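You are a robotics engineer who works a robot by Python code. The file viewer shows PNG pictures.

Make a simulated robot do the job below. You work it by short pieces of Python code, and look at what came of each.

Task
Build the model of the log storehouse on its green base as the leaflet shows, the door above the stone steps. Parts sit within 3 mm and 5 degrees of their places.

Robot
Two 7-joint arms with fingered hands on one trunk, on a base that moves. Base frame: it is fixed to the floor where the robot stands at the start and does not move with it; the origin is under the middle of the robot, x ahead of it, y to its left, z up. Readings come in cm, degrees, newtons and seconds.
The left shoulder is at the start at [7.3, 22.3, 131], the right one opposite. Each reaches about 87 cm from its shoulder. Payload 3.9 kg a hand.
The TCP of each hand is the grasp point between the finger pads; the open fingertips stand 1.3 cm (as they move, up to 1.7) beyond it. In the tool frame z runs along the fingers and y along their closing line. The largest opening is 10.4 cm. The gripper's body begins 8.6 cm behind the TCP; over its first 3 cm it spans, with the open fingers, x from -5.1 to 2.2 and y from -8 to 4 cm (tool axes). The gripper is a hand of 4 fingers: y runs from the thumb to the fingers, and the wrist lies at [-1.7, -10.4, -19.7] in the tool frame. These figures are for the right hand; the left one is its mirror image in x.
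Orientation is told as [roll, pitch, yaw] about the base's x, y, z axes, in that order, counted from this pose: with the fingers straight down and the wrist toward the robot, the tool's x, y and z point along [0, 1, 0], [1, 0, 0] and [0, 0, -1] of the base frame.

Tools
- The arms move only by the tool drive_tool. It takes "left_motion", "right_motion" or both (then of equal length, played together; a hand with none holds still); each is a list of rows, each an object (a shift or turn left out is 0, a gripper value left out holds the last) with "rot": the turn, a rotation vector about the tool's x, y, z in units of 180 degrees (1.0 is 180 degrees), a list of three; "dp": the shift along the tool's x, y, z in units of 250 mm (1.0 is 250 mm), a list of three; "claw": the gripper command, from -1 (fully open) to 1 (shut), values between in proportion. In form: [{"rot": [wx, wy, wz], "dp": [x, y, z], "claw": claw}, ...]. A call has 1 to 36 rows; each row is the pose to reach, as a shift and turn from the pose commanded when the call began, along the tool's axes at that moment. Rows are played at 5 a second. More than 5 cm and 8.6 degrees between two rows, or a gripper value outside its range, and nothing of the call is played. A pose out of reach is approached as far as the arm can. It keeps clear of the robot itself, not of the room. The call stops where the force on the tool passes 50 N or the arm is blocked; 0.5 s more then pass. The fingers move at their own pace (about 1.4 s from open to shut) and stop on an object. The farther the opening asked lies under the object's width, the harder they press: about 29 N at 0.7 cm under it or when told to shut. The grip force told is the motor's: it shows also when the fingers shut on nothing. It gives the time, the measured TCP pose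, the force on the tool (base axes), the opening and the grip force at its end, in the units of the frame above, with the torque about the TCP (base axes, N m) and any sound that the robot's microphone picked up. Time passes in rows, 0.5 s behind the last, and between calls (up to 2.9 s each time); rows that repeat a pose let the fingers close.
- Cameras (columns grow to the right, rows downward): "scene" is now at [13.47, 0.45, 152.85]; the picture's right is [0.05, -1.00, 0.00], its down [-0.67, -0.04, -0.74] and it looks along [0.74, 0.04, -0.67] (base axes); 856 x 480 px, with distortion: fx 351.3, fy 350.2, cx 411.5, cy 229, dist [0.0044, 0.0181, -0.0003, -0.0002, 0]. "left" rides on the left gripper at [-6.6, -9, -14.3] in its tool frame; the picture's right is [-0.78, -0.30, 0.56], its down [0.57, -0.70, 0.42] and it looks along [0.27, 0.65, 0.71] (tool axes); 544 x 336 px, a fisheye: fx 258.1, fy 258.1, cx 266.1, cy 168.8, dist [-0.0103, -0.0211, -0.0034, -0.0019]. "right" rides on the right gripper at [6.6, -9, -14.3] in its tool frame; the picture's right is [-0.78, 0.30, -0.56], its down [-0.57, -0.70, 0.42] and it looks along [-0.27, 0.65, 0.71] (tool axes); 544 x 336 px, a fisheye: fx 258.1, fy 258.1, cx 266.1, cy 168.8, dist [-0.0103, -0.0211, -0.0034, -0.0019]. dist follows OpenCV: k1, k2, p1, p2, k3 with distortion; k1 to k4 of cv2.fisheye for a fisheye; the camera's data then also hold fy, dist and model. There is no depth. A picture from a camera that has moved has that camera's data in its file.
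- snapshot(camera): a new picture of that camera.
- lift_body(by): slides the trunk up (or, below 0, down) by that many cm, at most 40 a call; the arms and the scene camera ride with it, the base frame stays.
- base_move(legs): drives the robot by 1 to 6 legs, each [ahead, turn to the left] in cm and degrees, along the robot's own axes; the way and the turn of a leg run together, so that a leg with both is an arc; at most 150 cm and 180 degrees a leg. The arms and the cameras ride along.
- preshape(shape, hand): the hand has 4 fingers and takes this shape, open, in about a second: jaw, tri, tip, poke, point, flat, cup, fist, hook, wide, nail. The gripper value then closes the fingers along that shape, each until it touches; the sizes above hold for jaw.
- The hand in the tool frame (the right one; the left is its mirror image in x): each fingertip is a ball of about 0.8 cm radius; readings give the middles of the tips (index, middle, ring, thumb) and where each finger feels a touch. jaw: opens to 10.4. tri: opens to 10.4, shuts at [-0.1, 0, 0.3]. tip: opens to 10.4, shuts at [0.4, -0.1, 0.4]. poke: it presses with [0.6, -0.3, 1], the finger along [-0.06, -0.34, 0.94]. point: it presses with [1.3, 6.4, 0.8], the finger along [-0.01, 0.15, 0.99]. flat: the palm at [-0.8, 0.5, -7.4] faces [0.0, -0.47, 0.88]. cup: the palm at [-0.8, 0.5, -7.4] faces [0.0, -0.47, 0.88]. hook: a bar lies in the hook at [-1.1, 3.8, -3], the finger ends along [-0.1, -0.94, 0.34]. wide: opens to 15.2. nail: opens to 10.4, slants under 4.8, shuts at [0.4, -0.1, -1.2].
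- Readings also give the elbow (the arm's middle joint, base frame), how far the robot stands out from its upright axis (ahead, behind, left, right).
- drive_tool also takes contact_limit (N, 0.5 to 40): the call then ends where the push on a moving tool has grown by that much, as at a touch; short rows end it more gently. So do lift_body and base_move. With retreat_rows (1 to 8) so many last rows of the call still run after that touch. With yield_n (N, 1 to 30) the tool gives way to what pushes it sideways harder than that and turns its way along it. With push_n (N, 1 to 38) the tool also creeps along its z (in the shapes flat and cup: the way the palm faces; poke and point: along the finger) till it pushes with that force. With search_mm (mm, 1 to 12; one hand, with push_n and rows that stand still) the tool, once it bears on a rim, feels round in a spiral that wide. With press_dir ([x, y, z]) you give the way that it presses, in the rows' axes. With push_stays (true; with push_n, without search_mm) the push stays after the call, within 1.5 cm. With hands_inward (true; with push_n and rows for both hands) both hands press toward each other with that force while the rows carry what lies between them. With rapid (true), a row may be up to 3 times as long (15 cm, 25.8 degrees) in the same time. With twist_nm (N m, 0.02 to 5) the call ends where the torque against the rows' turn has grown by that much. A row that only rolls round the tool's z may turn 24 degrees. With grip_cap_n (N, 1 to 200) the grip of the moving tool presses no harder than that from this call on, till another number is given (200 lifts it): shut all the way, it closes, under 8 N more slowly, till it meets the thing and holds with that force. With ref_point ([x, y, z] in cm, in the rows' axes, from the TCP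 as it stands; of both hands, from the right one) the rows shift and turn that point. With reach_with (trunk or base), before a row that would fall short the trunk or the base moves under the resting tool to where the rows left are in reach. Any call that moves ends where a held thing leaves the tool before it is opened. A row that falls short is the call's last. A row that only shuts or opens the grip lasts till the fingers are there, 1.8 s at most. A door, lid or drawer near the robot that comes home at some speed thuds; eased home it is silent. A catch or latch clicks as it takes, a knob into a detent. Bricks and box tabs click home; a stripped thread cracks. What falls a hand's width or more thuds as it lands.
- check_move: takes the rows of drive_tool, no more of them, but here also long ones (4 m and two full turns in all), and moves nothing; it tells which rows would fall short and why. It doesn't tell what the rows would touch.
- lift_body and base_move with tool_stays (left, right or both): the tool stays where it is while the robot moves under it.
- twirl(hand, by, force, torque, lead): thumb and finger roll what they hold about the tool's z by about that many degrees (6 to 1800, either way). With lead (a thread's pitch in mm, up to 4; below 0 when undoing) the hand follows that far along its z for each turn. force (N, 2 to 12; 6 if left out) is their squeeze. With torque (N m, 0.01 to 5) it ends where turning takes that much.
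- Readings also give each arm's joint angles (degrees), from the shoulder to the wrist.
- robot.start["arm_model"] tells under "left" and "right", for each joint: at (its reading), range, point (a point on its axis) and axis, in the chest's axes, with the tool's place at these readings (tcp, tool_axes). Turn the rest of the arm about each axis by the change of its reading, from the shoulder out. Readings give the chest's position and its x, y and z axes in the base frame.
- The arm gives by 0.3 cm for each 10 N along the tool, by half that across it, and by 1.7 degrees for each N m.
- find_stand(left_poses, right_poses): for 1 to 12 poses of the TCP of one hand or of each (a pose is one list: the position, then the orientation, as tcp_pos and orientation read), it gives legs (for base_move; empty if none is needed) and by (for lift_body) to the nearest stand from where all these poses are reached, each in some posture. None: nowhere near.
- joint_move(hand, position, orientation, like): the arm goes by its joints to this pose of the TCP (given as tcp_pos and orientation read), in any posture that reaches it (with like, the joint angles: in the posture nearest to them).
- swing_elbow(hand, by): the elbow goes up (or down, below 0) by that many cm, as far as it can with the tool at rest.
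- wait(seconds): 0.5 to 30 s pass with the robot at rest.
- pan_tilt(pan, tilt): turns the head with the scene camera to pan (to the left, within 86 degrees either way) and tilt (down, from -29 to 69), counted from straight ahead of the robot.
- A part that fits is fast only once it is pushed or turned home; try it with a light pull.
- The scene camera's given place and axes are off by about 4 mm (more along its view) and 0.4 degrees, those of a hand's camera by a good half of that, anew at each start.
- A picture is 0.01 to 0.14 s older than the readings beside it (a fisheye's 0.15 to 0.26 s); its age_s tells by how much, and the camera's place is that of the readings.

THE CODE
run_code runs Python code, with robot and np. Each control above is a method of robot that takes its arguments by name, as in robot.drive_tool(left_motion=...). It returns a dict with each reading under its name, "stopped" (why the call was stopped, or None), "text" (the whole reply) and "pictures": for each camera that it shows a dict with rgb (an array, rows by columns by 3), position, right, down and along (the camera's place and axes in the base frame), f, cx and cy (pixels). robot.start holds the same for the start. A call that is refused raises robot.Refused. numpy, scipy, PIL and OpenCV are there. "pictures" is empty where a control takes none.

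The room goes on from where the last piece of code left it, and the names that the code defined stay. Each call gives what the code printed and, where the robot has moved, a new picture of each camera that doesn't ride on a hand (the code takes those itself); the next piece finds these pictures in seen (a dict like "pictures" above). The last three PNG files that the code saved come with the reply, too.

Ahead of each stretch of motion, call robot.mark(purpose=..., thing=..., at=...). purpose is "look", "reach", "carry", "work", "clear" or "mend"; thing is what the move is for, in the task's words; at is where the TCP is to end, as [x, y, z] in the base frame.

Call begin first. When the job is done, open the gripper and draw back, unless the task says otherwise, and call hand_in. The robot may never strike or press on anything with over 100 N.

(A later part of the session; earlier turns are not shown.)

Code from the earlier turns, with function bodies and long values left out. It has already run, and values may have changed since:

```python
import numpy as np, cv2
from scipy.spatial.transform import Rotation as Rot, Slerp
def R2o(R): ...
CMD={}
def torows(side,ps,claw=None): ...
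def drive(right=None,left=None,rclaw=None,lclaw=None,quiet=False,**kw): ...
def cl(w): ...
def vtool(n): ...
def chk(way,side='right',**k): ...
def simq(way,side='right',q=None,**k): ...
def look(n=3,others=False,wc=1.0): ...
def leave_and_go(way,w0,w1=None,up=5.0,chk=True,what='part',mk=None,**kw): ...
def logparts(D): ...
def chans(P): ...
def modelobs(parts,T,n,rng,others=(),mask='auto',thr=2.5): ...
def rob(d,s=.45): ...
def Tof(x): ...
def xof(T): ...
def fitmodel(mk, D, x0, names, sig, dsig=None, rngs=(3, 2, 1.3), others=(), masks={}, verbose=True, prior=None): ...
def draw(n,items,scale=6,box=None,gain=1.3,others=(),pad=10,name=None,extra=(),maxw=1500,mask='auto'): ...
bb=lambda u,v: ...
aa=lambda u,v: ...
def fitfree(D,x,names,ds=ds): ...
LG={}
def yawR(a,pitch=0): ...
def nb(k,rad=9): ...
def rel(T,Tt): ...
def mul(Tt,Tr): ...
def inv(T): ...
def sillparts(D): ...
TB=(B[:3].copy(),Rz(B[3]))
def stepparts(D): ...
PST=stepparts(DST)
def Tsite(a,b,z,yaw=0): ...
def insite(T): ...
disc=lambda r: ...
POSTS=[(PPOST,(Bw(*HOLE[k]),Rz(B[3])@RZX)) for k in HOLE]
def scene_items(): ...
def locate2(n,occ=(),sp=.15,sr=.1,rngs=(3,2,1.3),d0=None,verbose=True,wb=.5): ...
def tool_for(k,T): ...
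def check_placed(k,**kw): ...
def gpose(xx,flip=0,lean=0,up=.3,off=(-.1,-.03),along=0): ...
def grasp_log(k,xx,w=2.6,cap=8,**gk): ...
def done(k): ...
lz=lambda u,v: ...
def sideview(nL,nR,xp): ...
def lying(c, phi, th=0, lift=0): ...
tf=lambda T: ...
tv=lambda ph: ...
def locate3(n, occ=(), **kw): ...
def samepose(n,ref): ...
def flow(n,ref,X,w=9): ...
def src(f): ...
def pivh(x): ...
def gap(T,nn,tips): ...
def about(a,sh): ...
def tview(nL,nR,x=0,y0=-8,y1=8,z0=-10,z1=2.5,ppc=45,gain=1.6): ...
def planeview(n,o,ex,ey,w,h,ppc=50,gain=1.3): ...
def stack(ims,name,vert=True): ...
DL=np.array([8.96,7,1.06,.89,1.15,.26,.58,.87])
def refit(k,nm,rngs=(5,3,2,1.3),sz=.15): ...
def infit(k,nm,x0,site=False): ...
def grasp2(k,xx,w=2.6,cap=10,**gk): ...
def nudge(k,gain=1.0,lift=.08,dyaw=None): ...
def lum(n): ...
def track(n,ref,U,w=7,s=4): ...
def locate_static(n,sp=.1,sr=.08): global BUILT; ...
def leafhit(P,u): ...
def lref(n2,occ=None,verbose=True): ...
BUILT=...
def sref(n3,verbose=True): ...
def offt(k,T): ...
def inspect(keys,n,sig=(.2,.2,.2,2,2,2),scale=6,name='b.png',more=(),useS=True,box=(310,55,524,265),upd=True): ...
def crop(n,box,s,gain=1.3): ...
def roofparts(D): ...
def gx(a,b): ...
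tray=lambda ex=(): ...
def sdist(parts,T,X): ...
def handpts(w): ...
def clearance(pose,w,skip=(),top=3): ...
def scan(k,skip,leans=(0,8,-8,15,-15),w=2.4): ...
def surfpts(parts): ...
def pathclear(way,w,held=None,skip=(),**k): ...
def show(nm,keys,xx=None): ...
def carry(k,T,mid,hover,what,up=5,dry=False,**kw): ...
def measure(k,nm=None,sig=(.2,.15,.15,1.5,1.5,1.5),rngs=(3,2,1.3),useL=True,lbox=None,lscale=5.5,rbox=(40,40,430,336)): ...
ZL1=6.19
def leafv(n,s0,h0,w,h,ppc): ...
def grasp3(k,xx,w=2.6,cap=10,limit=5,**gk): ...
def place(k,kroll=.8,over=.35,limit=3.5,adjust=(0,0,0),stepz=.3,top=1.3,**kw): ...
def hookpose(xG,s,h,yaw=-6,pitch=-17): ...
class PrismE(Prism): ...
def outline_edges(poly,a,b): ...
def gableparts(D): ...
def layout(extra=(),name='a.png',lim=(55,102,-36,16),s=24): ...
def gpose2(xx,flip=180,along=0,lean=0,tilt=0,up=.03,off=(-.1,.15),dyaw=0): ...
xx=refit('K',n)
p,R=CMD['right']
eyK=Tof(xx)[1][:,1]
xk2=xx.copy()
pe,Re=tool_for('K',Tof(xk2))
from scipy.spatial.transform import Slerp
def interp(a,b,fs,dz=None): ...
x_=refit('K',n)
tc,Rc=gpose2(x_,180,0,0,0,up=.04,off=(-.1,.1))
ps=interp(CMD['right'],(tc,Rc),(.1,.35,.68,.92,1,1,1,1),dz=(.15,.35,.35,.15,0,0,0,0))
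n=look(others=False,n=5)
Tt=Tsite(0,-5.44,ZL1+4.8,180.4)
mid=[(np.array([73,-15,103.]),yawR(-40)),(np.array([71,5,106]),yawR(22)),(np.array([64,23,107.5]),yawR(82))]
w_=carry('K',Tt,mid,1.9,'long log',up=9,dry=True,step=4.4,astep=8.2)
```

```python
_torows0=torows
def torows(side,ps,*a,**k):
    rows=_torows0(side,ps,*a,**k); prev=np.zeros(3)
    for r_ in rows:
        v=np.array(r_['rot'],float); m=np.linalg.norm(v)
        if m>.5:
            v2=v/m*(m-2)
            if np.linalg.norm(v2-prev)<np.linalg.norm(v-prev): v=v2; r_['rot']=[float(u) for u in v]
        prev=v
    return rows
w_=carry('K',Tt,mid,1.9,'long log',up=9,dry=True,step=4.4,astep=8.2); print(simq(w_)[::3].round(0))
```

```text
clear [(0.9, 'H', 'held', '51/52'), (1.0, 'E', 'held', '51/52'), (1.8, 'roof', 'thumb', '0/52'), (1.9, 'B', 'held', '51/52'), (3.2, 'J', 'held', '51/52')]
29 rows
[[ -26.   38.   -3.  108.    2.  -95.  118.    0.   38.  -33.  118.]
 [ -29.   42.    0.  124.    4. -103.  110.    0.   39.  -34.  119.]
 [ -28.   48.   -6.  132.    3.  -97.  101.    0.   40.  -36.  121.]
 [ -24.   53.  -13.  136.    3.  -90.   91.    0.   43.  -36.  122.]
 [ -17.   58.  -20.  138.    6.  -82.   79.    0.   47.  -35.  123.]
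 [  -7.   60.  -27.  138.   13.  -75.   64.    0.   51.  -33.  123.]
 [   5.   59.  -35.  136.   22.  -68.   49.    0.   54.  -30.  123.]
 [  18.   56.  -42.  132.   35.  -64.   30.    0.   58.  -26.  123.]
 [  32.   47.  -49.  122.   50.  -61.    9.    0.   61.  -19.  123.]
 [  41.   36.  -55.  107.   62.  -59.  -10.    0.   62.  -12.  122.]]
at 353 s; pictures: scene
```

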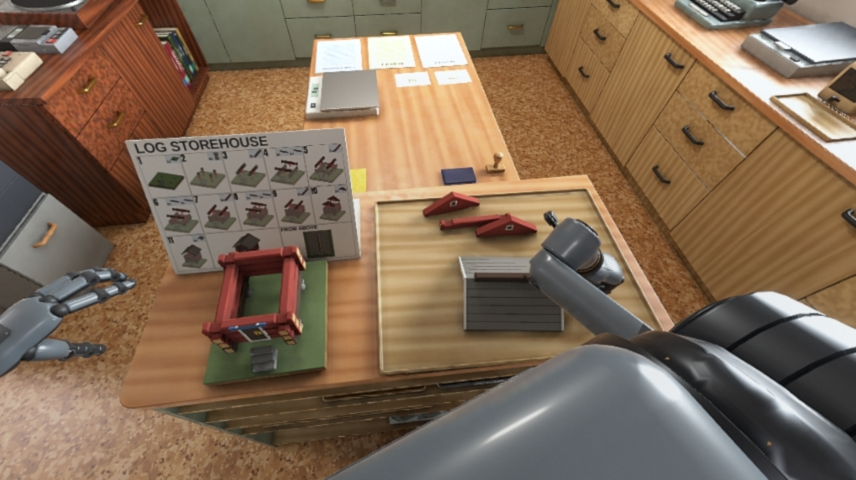

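```python
r=carry('K',Tt,mid,1.9,'long log',up=9,step=4.4,astep=8.2)
n=measure('K')
def inspectR(keys,names,sig=(.2,.2,.15,1.5,1,1.5),extra=(),upd=False):
    for k in keys:
        G=LG[k]; oth=[(PST,TB)]+POSTS+[v for j,v in BUILT.items() if j!=k]+list(extra)
        x,_=fitmodel(G.get('mk',logparts),G['D'],xof(BUILT[k][1]),names,sig,rngs=(2,1.5,1.2),others=oth,verbose=False)
        print(k,'at',insite(Tof(x)).round(2))
        if upd: BUILT[k]=(G['parts'],Tof(x))
inspectR(['E','H','B','G'],[n],extra=[(LG['K']['parts'],LG['K']['now'])])
```

```text
clear [(0.9, 'H', 'held', '51/52'), (1.0, 'E', 'held', '51/52'), (1.8, 'roof', 'thumb', '0/52'), (1.9, 'B', 'held', '51/52'), (3.2, 'J', 'held', '51/52')]
t 359.5 stop None | right [58.88, 33.08, 103.29] [1.0, -1.3, 109.1] F [-0.4, 0.1, -1.0] T [-0.02, 0.0, 0.02] w 1.12 f 9.3
   q [42.1, 36.7, -58.0, 107.4, 61.8, -56.6, -9.4] elbow [62.51, -11.55, 122.71] tips [[0.78, 1.42, 0.45], [-1.07, 1.44, 0.56], [-2.93, -0.5, -6.41], [-0.05, -1.57, 0.29]] chest z 138.98
   > left_mean force: [0.25, 0.1, 0.18]
   > right_mean force: [0.14, 0.2, -0.9]
   > right_touch: [[0.8, 0.77, 0.37], [-1.08, 0.81, 0.45], -, [-0.08, -0.99, 0.33]]
   > right joints allow a turn about the tool's z of: [120.0, -170.0]
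   meas-cmd [-0.39  0.   -0.35] [-0.35 -0.32  0.4 ]
R109 tool [ 58.93  33.22 103.39] [  1.03  -1.35 109.04]  vs cmd [-0.34  0.14 -0.25] [-0.31 -0.28  0.34]
coarse [-0.1 -0.1 -0.1] R109 loc shift [0.07 0.07 0.02] rot [-0.04  0.02  0.14] sd [0.03 0.02 0.02] n 44 966 rms 0.36
fit [  59.12   33.16  103.15    1.93   -2.21 -161.03] sd [0.01 0.01 0.01 0.38 0.1  0.08]  n [320, 199] rms 0.51
in hand [-0.17  0.03  0.21] | off (a,b,z,ang) [-0.12 -0.04  1.78  1.93 -2.21  3.07] | right cam only [-0.16  0.01  1.7   2.12 -1.74  2.71]
E at [-7.06  0.07  9.68  2.6  -0.07 90.73]
H at [ 7.    0.13  9.89 -1.49  0.55 89.86]
B at [-0.12 -5.4   8.6  -0.64 -0.2   0.39]
G at [  -0.1     5.73    8.48   -0.53    0.26 -179.84]
at 360 s; pictures: scene, a.png, b.png
```

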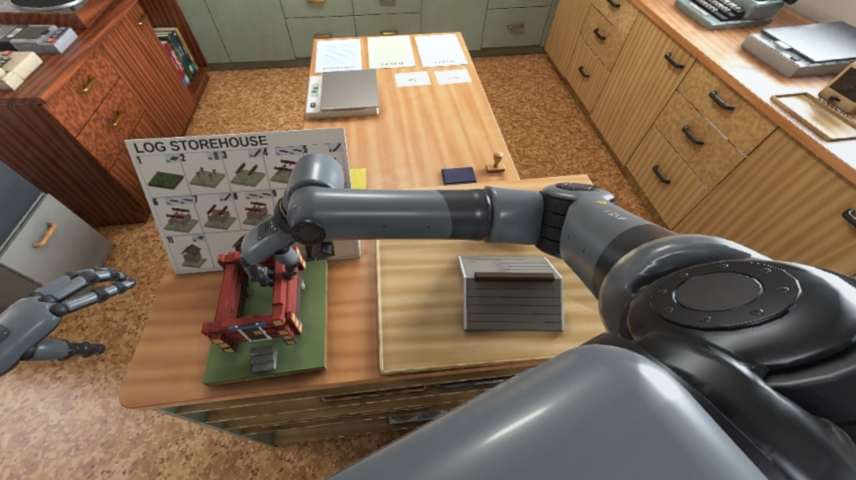

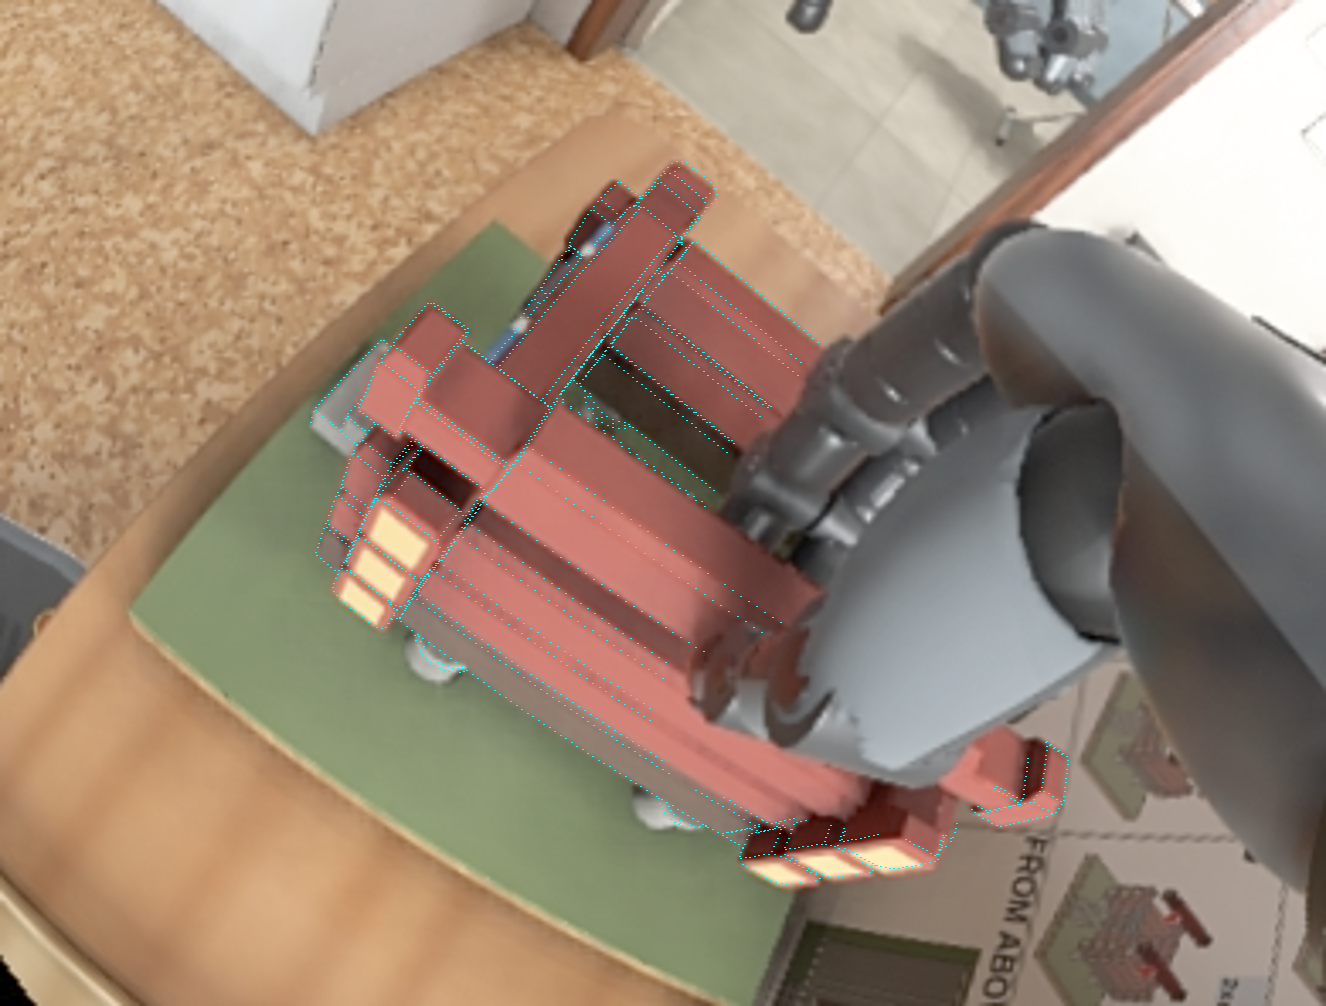

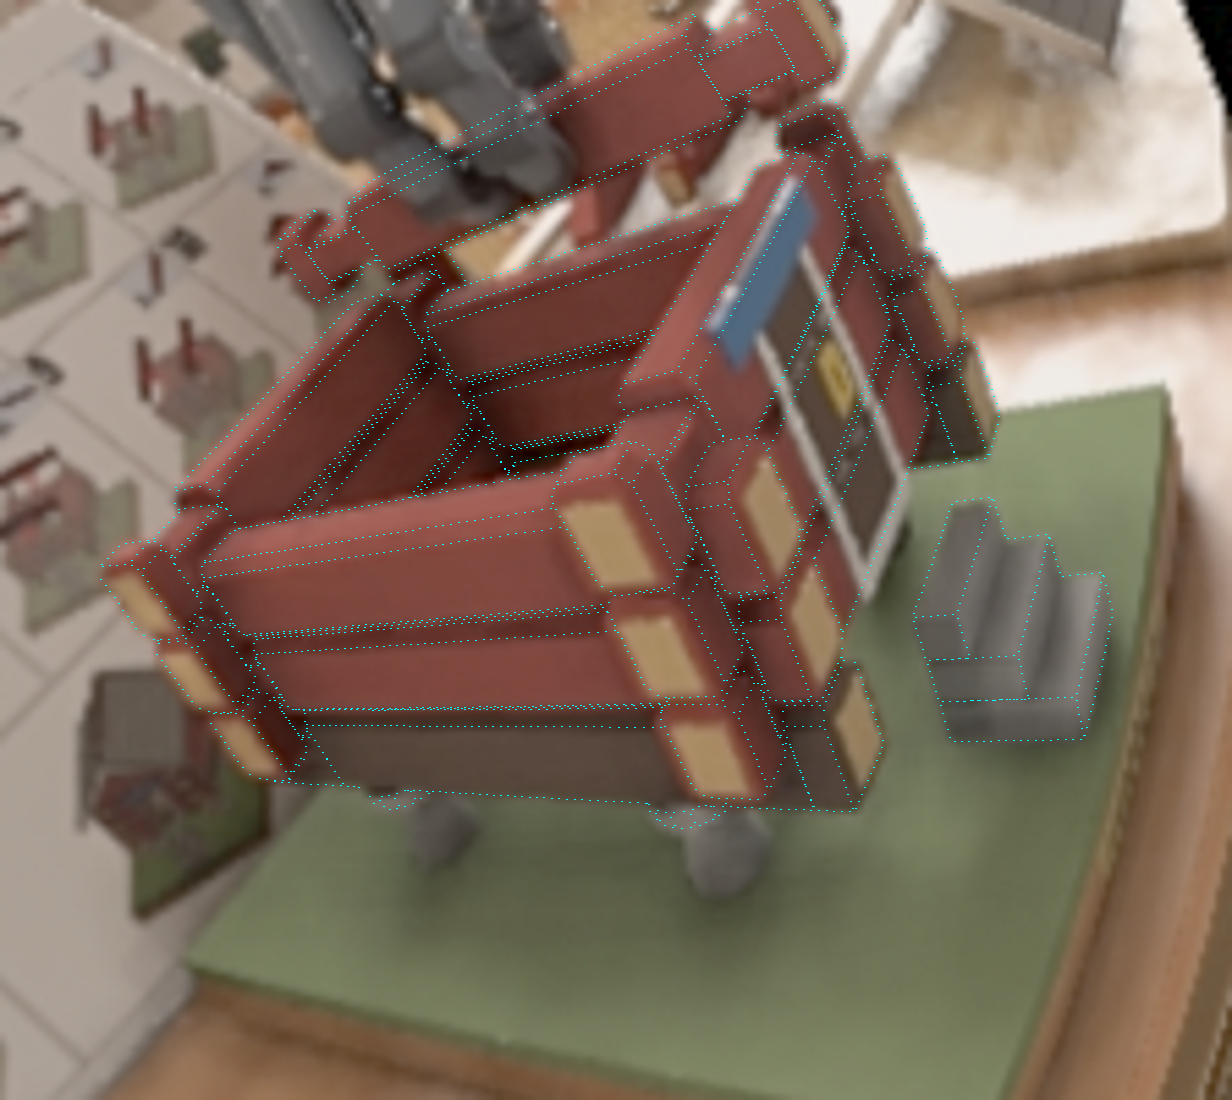

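```python
n=measure('K',nm=n)
inspectR(['E','H'],[n,'L'+n[1:]],extra=[(LG['K']['parts'],LG['K']['now'])],upd=True)
r=place('K')
n=check_placed('K')
```

```text
coarse [-0. -0. -0.] R109 loc shift [0.03 0.02 0.01] rot [-0.04  0.04  0.07] sd [0.03 0.02 0.02] n 44 981 rms 0.36
fit [  59.13   33.17  103.15    1.94   -2.28 -160.96] sd [0.01 0.01 0.01 0.38 0.1  0.08]  n [319, 195] rms 0.51
in hand [-0.17  0.02  0.2 ] | off (a,b,z,ang) [-0.11 -0.03  1.78  1.94 -2.28  3.14] | right cam only [-0.12 -0.01  1.74  2.22 -2.2   3.06]
E at [-7.04 -0.01  9.85  2.23 -0.11 90.62]
H at [ 7.1   0.16  9.84 -2.05  0.45 89.45]
t 361.8 stop stopped in row 9 (right hand): the force on the tool changed by as much as was asked; the commanded pose now lies on the row's line, as far along as the tool got | right [58.92, 33.11, 101.6] [-1.0, -3.1, 106.1] F [-0.1, 0.3, 0.9] T [-0.01, 0.01, 0.0] w 1.13 f 10.0
   q [38.7, 36.5, -59.2, 107.7, 54.6, -52.6, -6.4] elbow [61.71, -12.51, 121.64] tips [[0.78, 1.42, 0.45], [-1.09, 1.28, 0.42], [-2.93, -0.5, -6.41], [-0.05, -1.57, 0.29]] chest z 138.98
   > right_touch: [[0.73, 0.87, 0.38], [-1.05, 0.84, 0.35], -, [-0.14, -0.93, 0.2]]
   > right joints allow a turn about the tool's z of: [110.0, -180.0]
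   > stopped in row 9 (right hand): the force on the tool changed by as much as was asked; the commanded pose now lies on the row's line, as far along as the tool got
   meas-cmd [-0.16 -0.04  0.38] [ 0.21  0.24 -0.05]
   (synced)
R110 tool [ 58.86  33.18 101.78] [ -1.14  -3.2  106.11]  vs cmd [-0.06  0.07  0.18] [ 0.13 -0.11 -0.  ]
coarse [ 0.2 -0.  -0.1] R110 loc shift [0.06 0.05 0.05] rot [-0.05  0.1   0.04] sd [0.02 0.02 0.02] n 45 928 rms 0.35
fit [  59.23   33.26  101.42   -0.5    -0.11 -164.8 ] sd [0.01 0.01 0.01 0.41 0.1  0.08]  n [318, 170] rms 0.53
in hand [-0.11  0.04  0.19] | off (a,b,z,ang) [ 0.01  0.03  0.05 -0.5  -0.11 -0.7 ] | right cam only [-0.    0.12 -0.08 -0.06  0.58 -1.27]
at 362 s; pictures: scene, a.png, b.png
```

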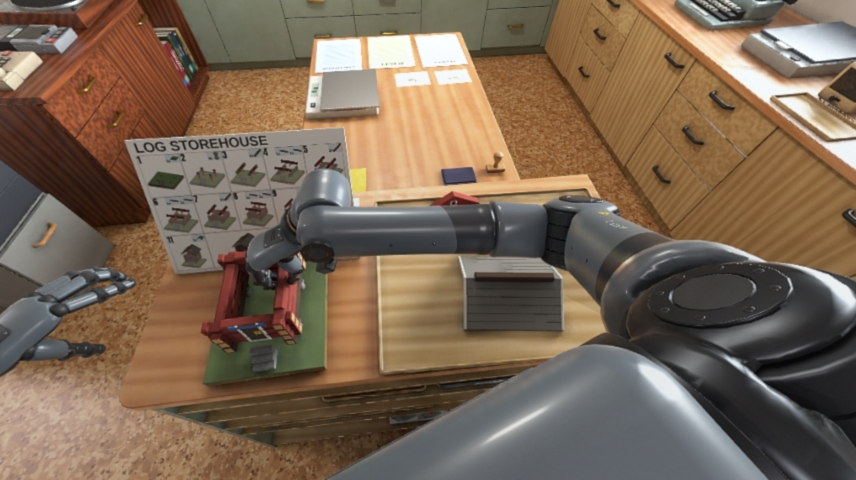

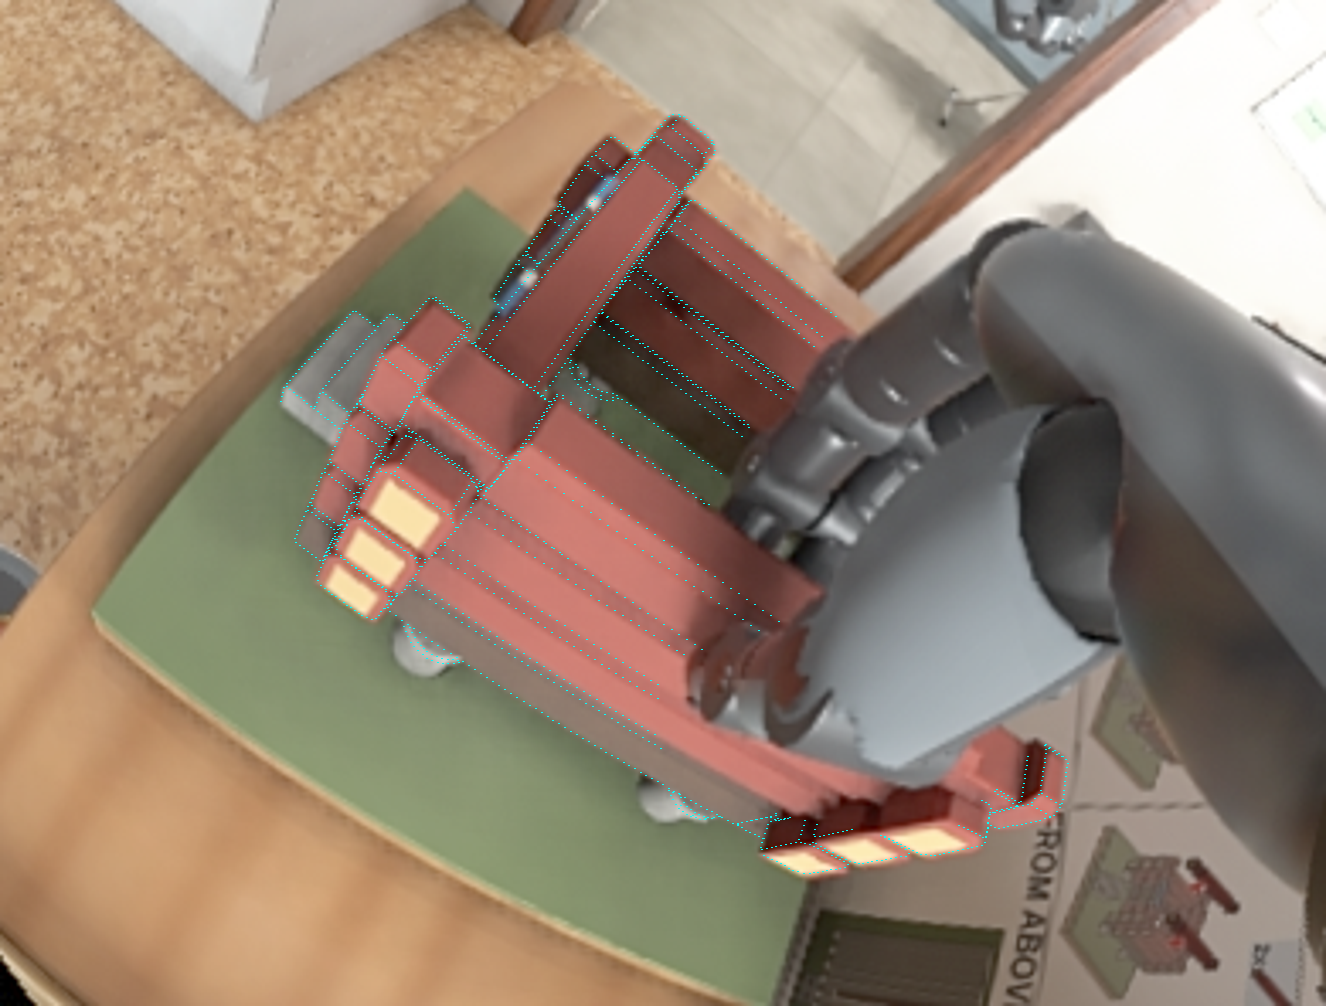

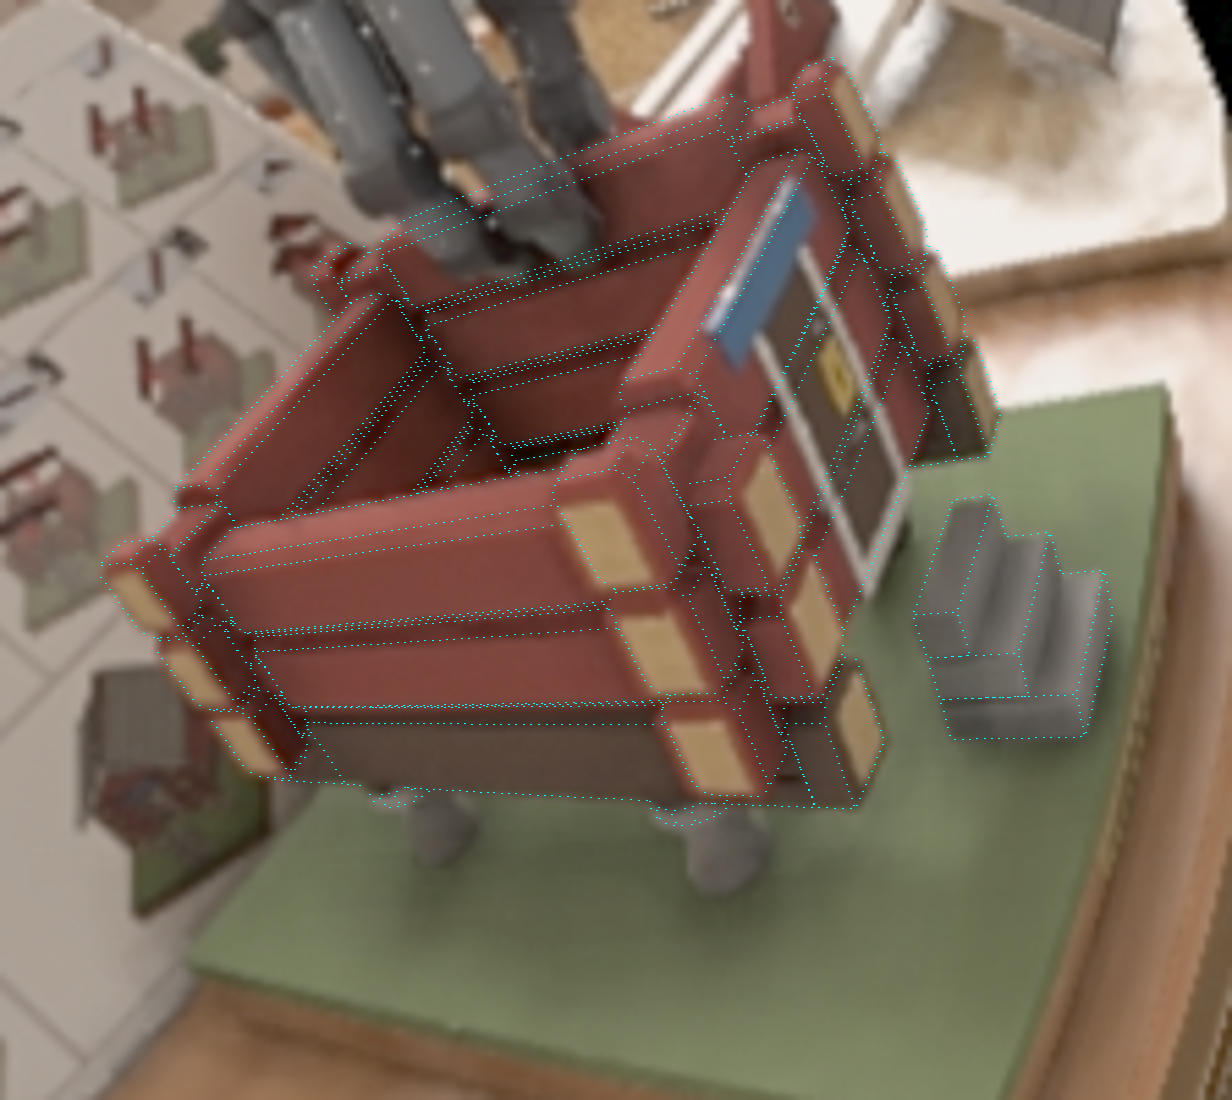

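```python
done('K')
xF=LG['F']['x']
tf,Rf=gpose2(xF,180,1.8,-8,13,up=.12); print(tf.round(2),R2o(Rf).round(1),clearance((tf,Rf),2.35,skip=('F',)))
p,R=CMD['right']
way=[(np.array([71,20,107.5]),yawR(66,-3)),(tf+[-1,1.5,9.5],Rf),(tf+[0,0,6.5],Rf),(tf+[0,0,3.8],Rf)]
full=[(p+[0,0,5],R)]+way
pathclear(full,2.5,skip=('K',),rnd=3); print(chk(full+[(tf,Rf)],rnd=3))
for z in (3.8,3,2,1,.5,0): print(z,clearance((tf+[0,0,z],Rf),2.35,skip=()))
```

```text
[86.89 -1.36 90.22] [13.1 -7.8 14.1] [(0.4, 'g1', 'index'), (0.62, 'g2', 'thumb'), (6.37, 'roof', 'thumb')]
clear [(1.4, 'B', 'thumb', '0/38'), (1.6, 'g1', 'index', '37/38'), (2.2, 'F', 'thumb', '37/38'), (3.1, 'g2', 'thumb', '37/38'), (3.5, 'C', 'thumb', '0/38')]
every row is in reach
right fingertips at the last pose, as now bent (base frame): [[87.9, -0.2, 90.3], [88.3, -2.0, 89.9], [86.6, -6.0, 95.8], [85.2, -1.8, 89.8]]
3.8 [(1.61, 'g1', 'index'), (2.16, 'F', 'thumb'), (3.08, 'g2', 'thumb')]
3 [(1.25, 'g1', 'index'), (1.49, 'F', 'middle'), (2.42, 'g2', 'thumb')]
2 [(0.72, 'F', 'middle'), (0.96, 'g1', 'index'), (1.6, 'g2', 'thumb')]
1 [(0.17, 'F', 'middle'), (0.69, 'g1', 'index'), (0.96, 'g2', 'thumb')]
0.5 [(0.14, 'F', 'middle'), (0.55, 'g1', 'index'), (0.78, 'g2', 'thumb')]
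0 [(0.14, 'F', 'index'), (0.4, 'g1', 'index'), (0.62, 'g2', 'thumb')]
at 362 s; pictures: scene
```

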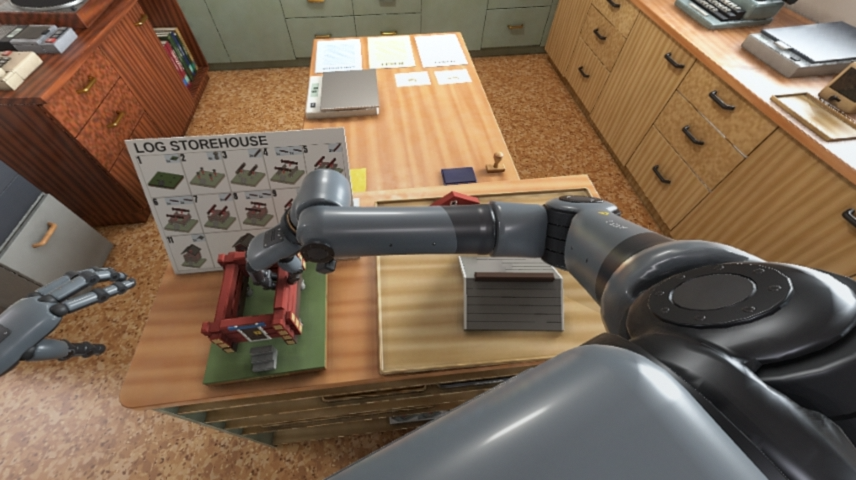

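```python
r=leave_and_go(way,2.6,2.45,what='long log',mk=('long log',tf.round(1)),rnd=3)
n=look(others=True,n=6); xx=refit('F',n); xa=refit('g1',n,sz=.15); xb=refit('g2',n,sz=.15)
draw(n,[(LG['F']['parts'],Tof(xx)),(LG['g1']['parts'],Tof(xa)),(LG['g2']['parts'],Tof(xb))],3.2,box=(40,20,480,336),name='a.png',gain=1.3)
inspect(['K','E','H'],n)
```

```text
t 367.1 stop None | right [86.65, -1.4, 94.09] [13.1, -7.8, 14.2] F [0.2, 0.3, 0.6] T [-0.02, -0.02, 0.0] w 2.41 f 0.1
   q [-8.0, 47.2, -16.8, 99.0, 16.7, -34.9, 54.0] elbow [48.07, -30.47, 118.45] tips [[0.84, 2.0, 0.45], [-1.11, 2.03, 0.36], [-3.01, -0.73, -5.34], [-0.04, -2.11, 0.28]] chest z 139.0
   > right joints allow a turn about the tool's z of: [180.0, -30.0]
   meas-cmd [-0.24 -0.04  0.07] [-0.02 -0.01  0.11]
R111 tool [86.68 -1.38 94.04] [13.12 -7.85 14.1 ]  vs cmd [-0.21 -0.02  0.02] [ 0.01 -0.06  0.01]
fit [ 87.58  -3.09  89.45   0.55  -0.29 105.96] sd [0.02 0.01 0.03 0.35 0.25 0.17]  n [254] rms 0.49
fit [91.62  3.18 88.57 -0.01 -0.04 23.05] sd [0.04 0.03 0.05 0.26 0.22 0.32]  n [157] rms 0.33
fit [ 85.75 -10.76  88.7   -0.3    0.12  12.54] sd [0.02 0.02 0.03 0.17 0.14 0.15]  n [182] rms 0.35
K off (a,b,z, angles) [-0.03  0.07  0.06  0.62 -0.06 -0.66]
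E off (a,b,z, angles) [-0.03  0.07  0.06  2.23  0.05  0.53]
H off (a,b,z, angles) [-0.09  0.12  0.09 -1.55  0.99 -0.79]
at 367 s; pictures: scene, a.png, b.png
```

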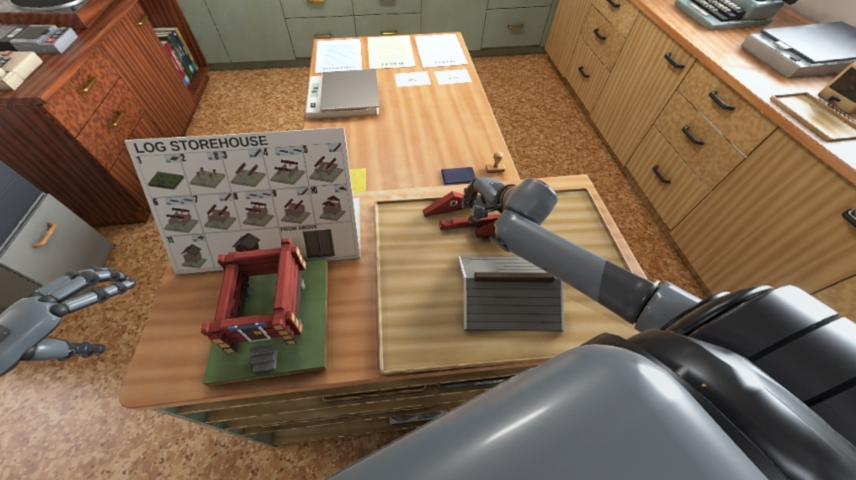

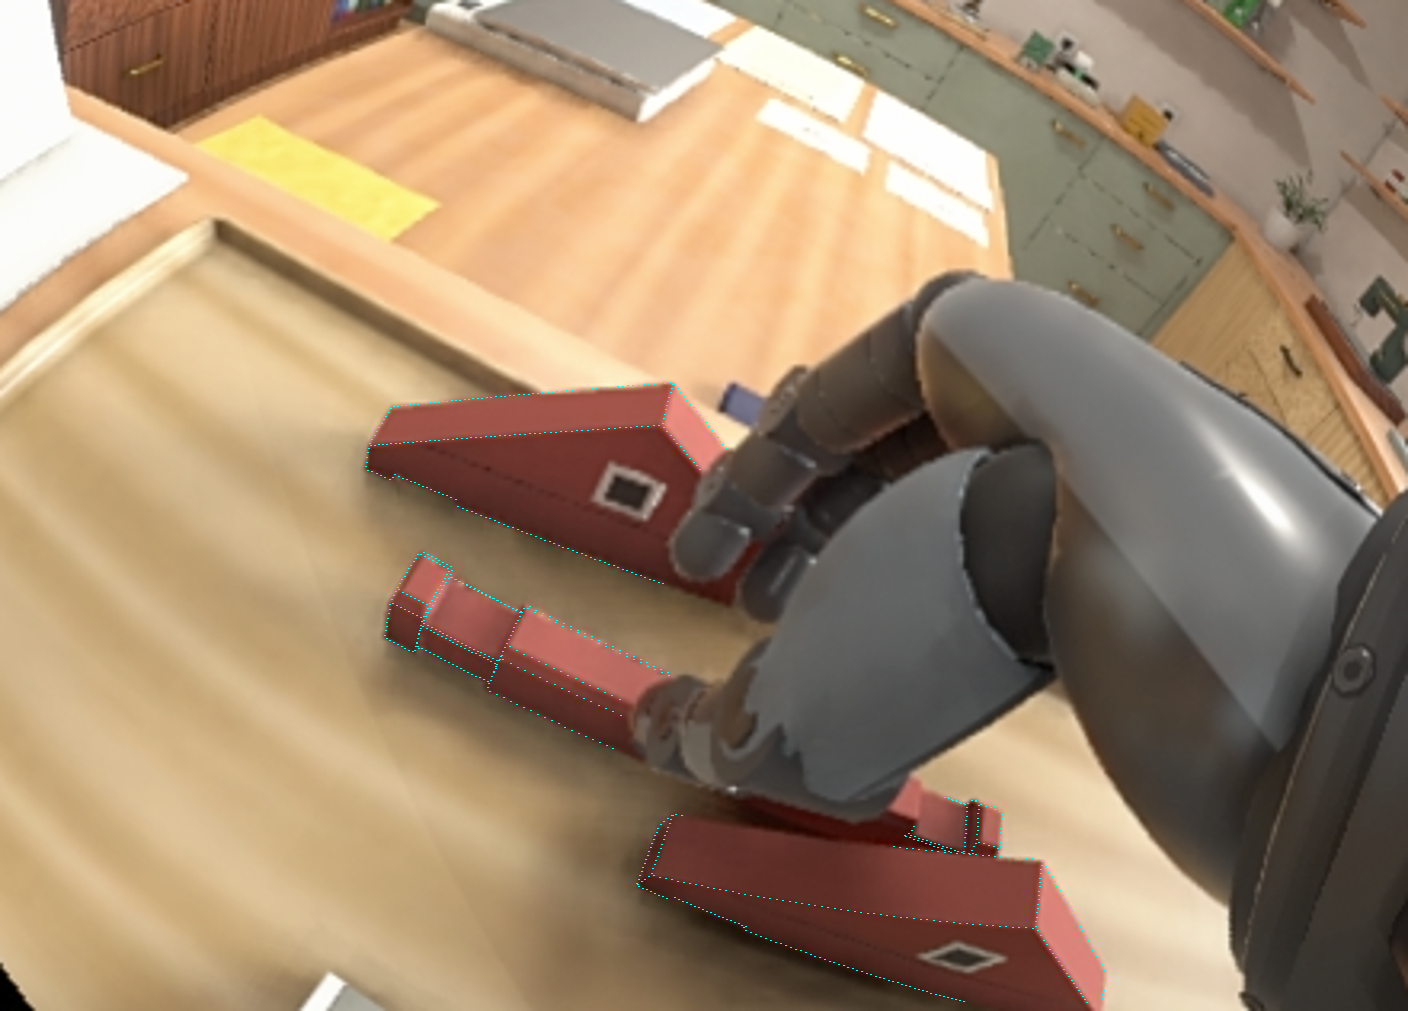

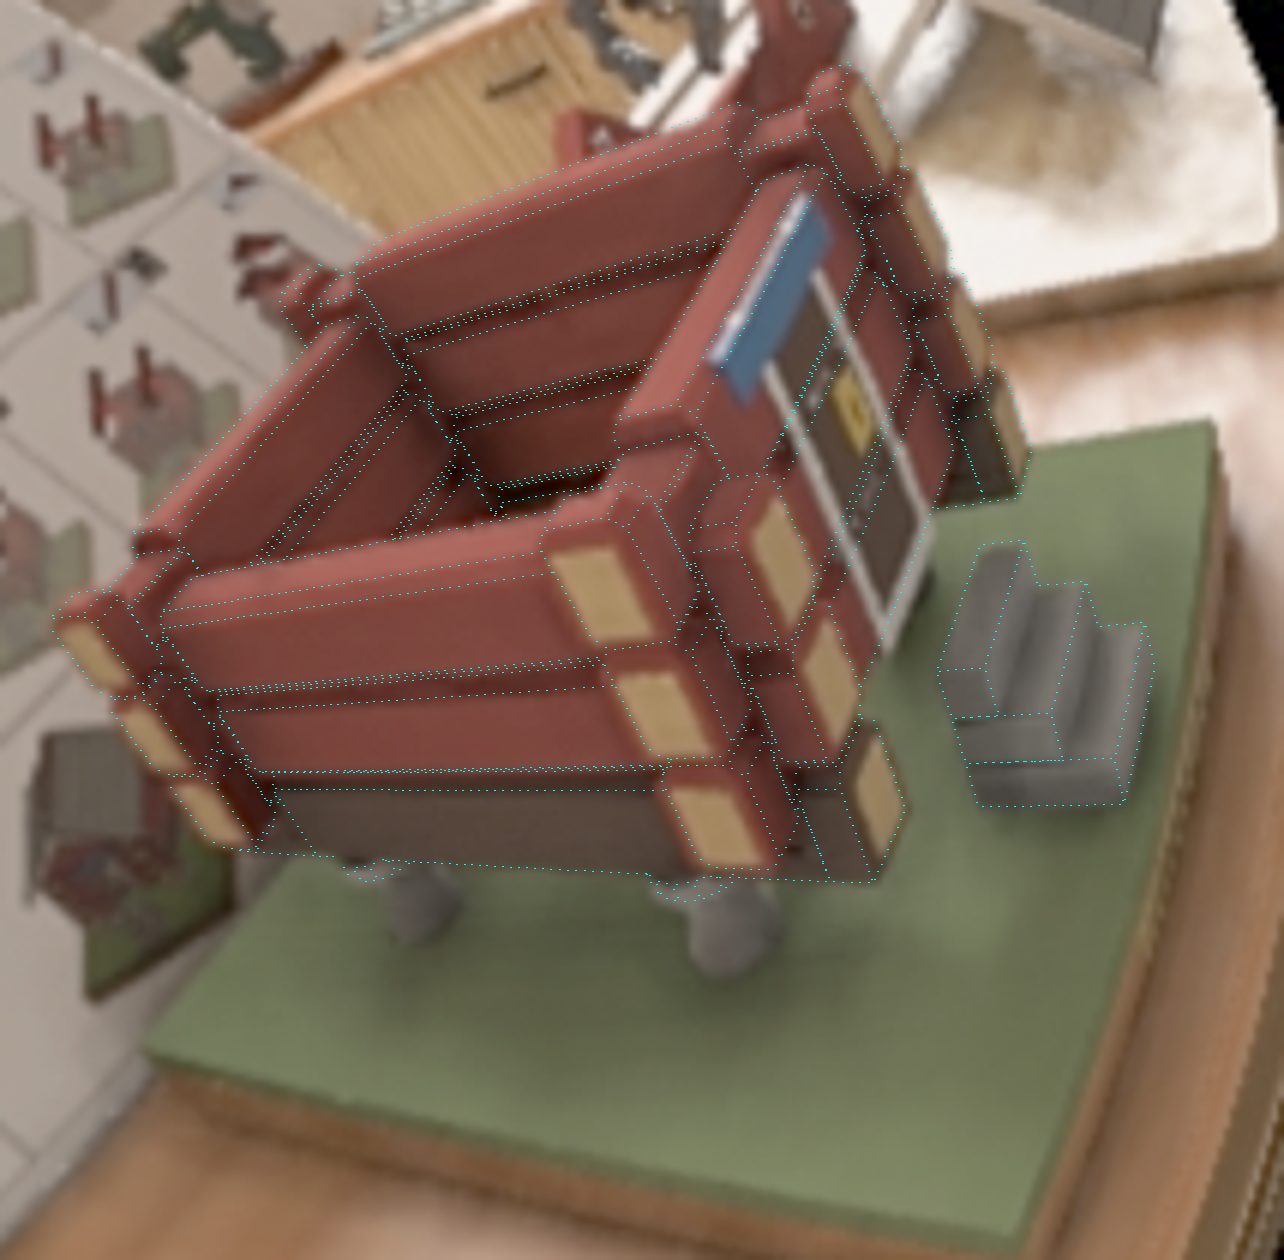

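```python
for k_,x_ in (('F',xx),('g1',xa),('g2',xb)):
    x_=x_.copy(); x_[3:5]=0; x_[2]=89.58 if k_=='F' else 88.58; LG[k_]['x']=x_
xF=LG['F']['x']; tf,Rf=gpose2(xF,180,1.8,-8,13,up=.15,off=(-.1,.12)); print(tf.round(2),clearance((tf,Rf),2.45,skip=()))
ps=[(tf+[0,0,z],Rf) for z in (2.6,1.6,.8,.3,0)]
r=drive(right=ps+[ps[-1]]*3,rclaw=[cl(2.45)]*5+[1,1,1],grip_cap_n=10,contact_limit=3)
n=look(others=False,n=5)
x0=xF.copy(); x0[3]=0; 
for ro in (-6,0,6):
    x0[3]=ro; fitmodel(logparts,DL,x0,[n],[.3,.3,.25,3,.5,4],rngs=(4,3,2,1.3),others=nb('F'))
x0[3]=0; infit('F',n,x0)
```

```text
[86.92 -1.39 90.07] [(0.22, 'F', 'middle'), (0.39, 'g1', 'index'), (0.56, 'g2', 'thumb')]
t 370.6 stop None | right [86.92, -1.39, 90.14] [13.1, -7.8, 14.2] F [0.0, -0.5, -0.8] T [0.02, 0.02, 0.03] w 1.44 f 10.0
   q [-6.2, 42.9, -18.5, 91.4, 14.2, -30.1, 52.6] elbow [47.91, -28.95, 117.24] tips [[0.82, 1.49, 0.38], [-1.14, 1.53, 0.38], [-2.98, -0.66, -6.14], [0.0, -1.48, 0.3]] chest z 139.0
   > left_mean force: [0.44, -0.22, 0.23]
   > right_mean force: [-0.22, -0.12, 0.06]
   > right_touch: [[0.74, 0.96, 0.27], [-1.12, 0.9, 0.36], -, [-0.01, -0.84, 0.34]]
   > right joints allow a turn about the tool's z of: [170.0, -120.0]
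   meas-cmd [-0.   -0.    0.07] [-0.02 -0.01  0.05]
R112 tool [86.93 -1.45 90.1 ] [13.09 -7.89 14.31]  vs cmd [ 0.01 -0.06  0.03] [-0.01 -0.1   0.16]
fit [ 87.63  -3.11  89.79   1.13  -0.42 105.81] sd [0.02 0.02 0.03 0.38 0.27 0.22]  n [268] rms 0.45
fit [ 87.63  -3.12  89.8    1.27  -0.42 105.81] sd [0.02 0.02 0.03 0.38 0.27 0.22]  n [268] rms 0.43
fit [ 87.63  -3.12  89.8    1.39  -0.42 105.81] sd [0.02 0.02 0.03 0.38 0.27 0.22]  n [268] rms 0.44
spread [0.16 0.1  0.11 0.37 0.51 1.81]
fit [ 87.62  -3.13  89.81   1.25  -0.62 105.96] sd [0.02 0.02 0.03 0.38 0.26 0.21]  n [262] rms 0.42
in hand [-1.87  0.21 -0.1 ] [-170.5  -12.2   -1.6]
at 371 s; pictures: scene, a.png
```

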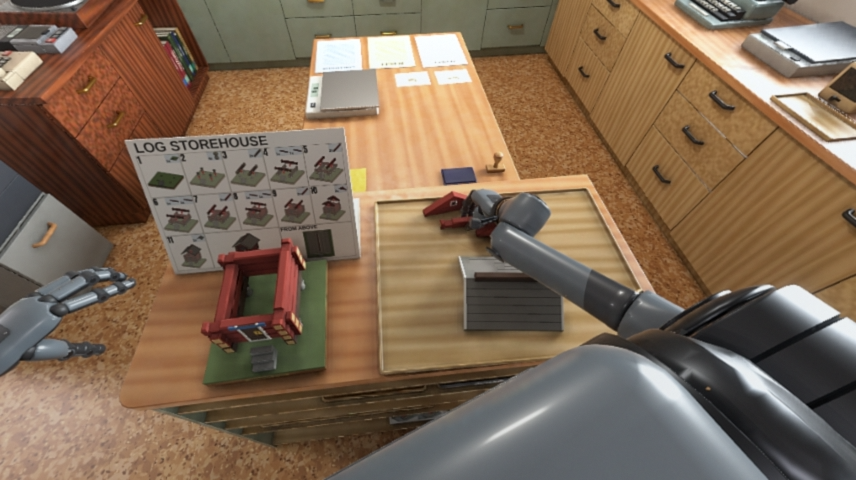

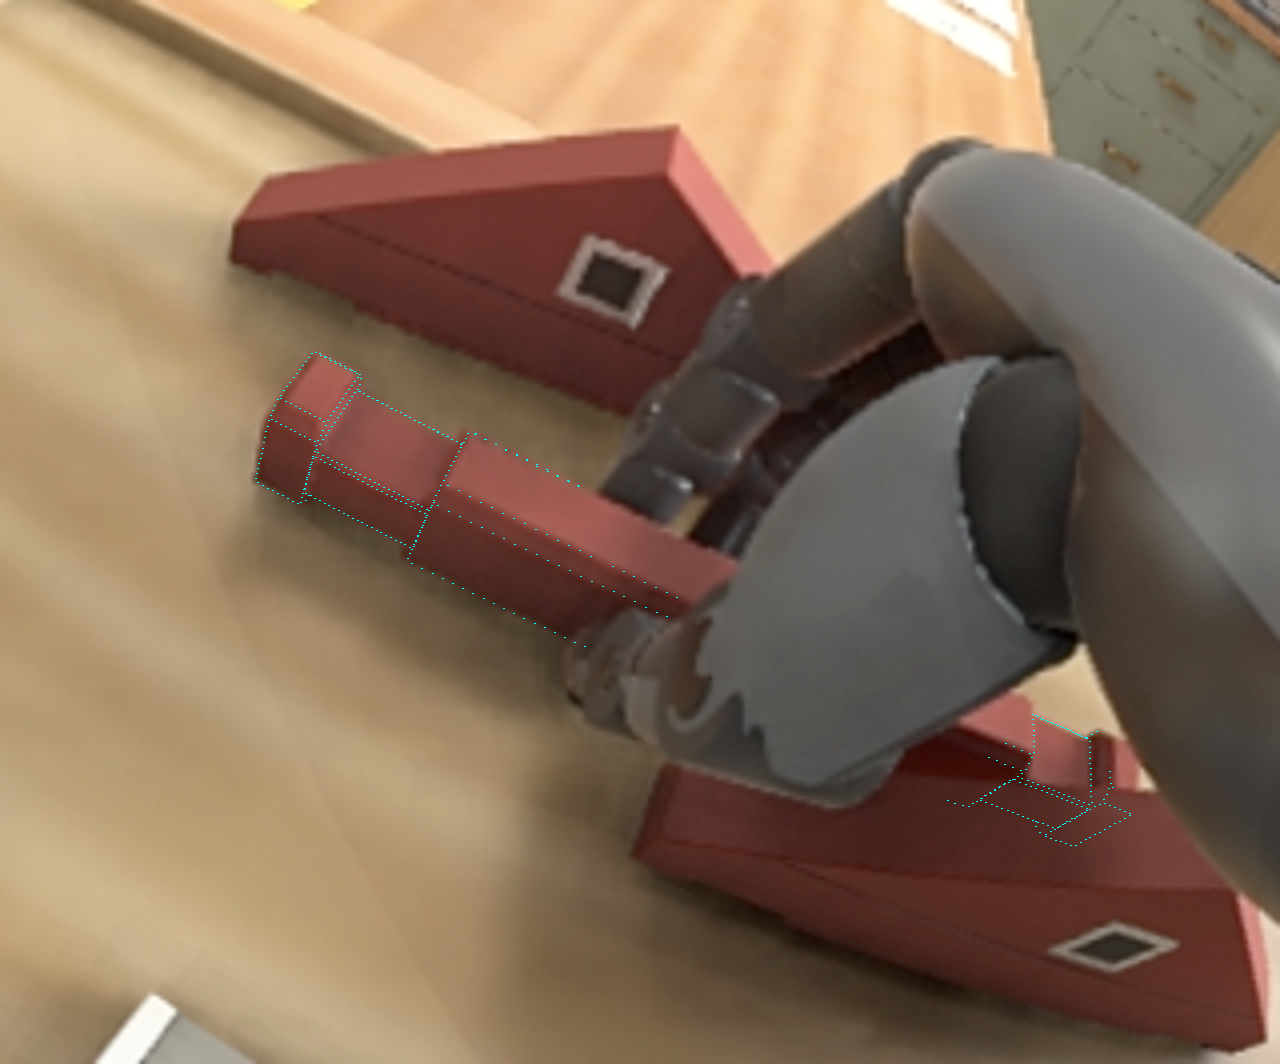

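```python
for yw in (0,180):
    Tt=Tsite(0,5.55,ZL1+4.8,yw); pt,Rt=tool_for('F',Tt); print(yw,pt.round(1),R2o(Rt).round(1))
p,R=CMD['right']
robot.mark(purpose='carry',thing='long log',at=pt.round(1).tolist())
r=drive(right=[(p+[0,0,z],R) for z in (.4,1.2,2.2,2.6)])
n=look(others=False,n=5); infit('F',n,xof(mul(vtool(n),LG['F']['inh'])))
```

```text
0 [ 58.   44.5 101.6] [ 12.5  -9.2 -76.1]
180 [ 54.6  43.1 101.6] [ 12.5  -9.2 103.9]
t 371.8 stop None | right [86.86, -1.35, 92.78] [13.1, -7.8, 14.2] F [-0.4, -0.4, -0.1] T [0.01, 0.0, 0.0] w 1.44 f 9.4
   q [-7.2, 46.4, -17.9, 96.5, 15.7, -33.2, 54.4] elbow [48.04, -30.0, 118.27] tips [[0.82, 1.49, 0.38], [-1.14, 1.53, 0.38], [-2.98, -0.47, -6.4], [0.0, -1.48, 0.3]] chest z 138.88
   > right_touch: [[0.71, 1.04, 0.34], [-1.14, 0.88, 0.3], -, [-0.02, -0.9, 0.34]]
   > right joints allow a turn about the tool's z of: [180.0, -30.0]
   meas-cmd [-0.06  0.05  0.07] [-0.01  0.09 -0.11]
R113 tool [86.8  -1.39 92.78] [13.1  -7.86 14.23]  vs cmd [-0.12  0.01  0.08] [ 0.01  0.03 -0.08]
spread [0.01 0.   0.01 0.01 0.05 0.04]
fit [ 87.64  -3.12  92.38   1.45  -0.19 105.51] sd [0.02 0.01 0.03 0.39 0.22 0.17]  n [296] rms 0.43
in hand [-1.92  0.27 -0.03] [-170.4  -12.7   -1.3]
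at 372 s; pictures: scene, a.png
```

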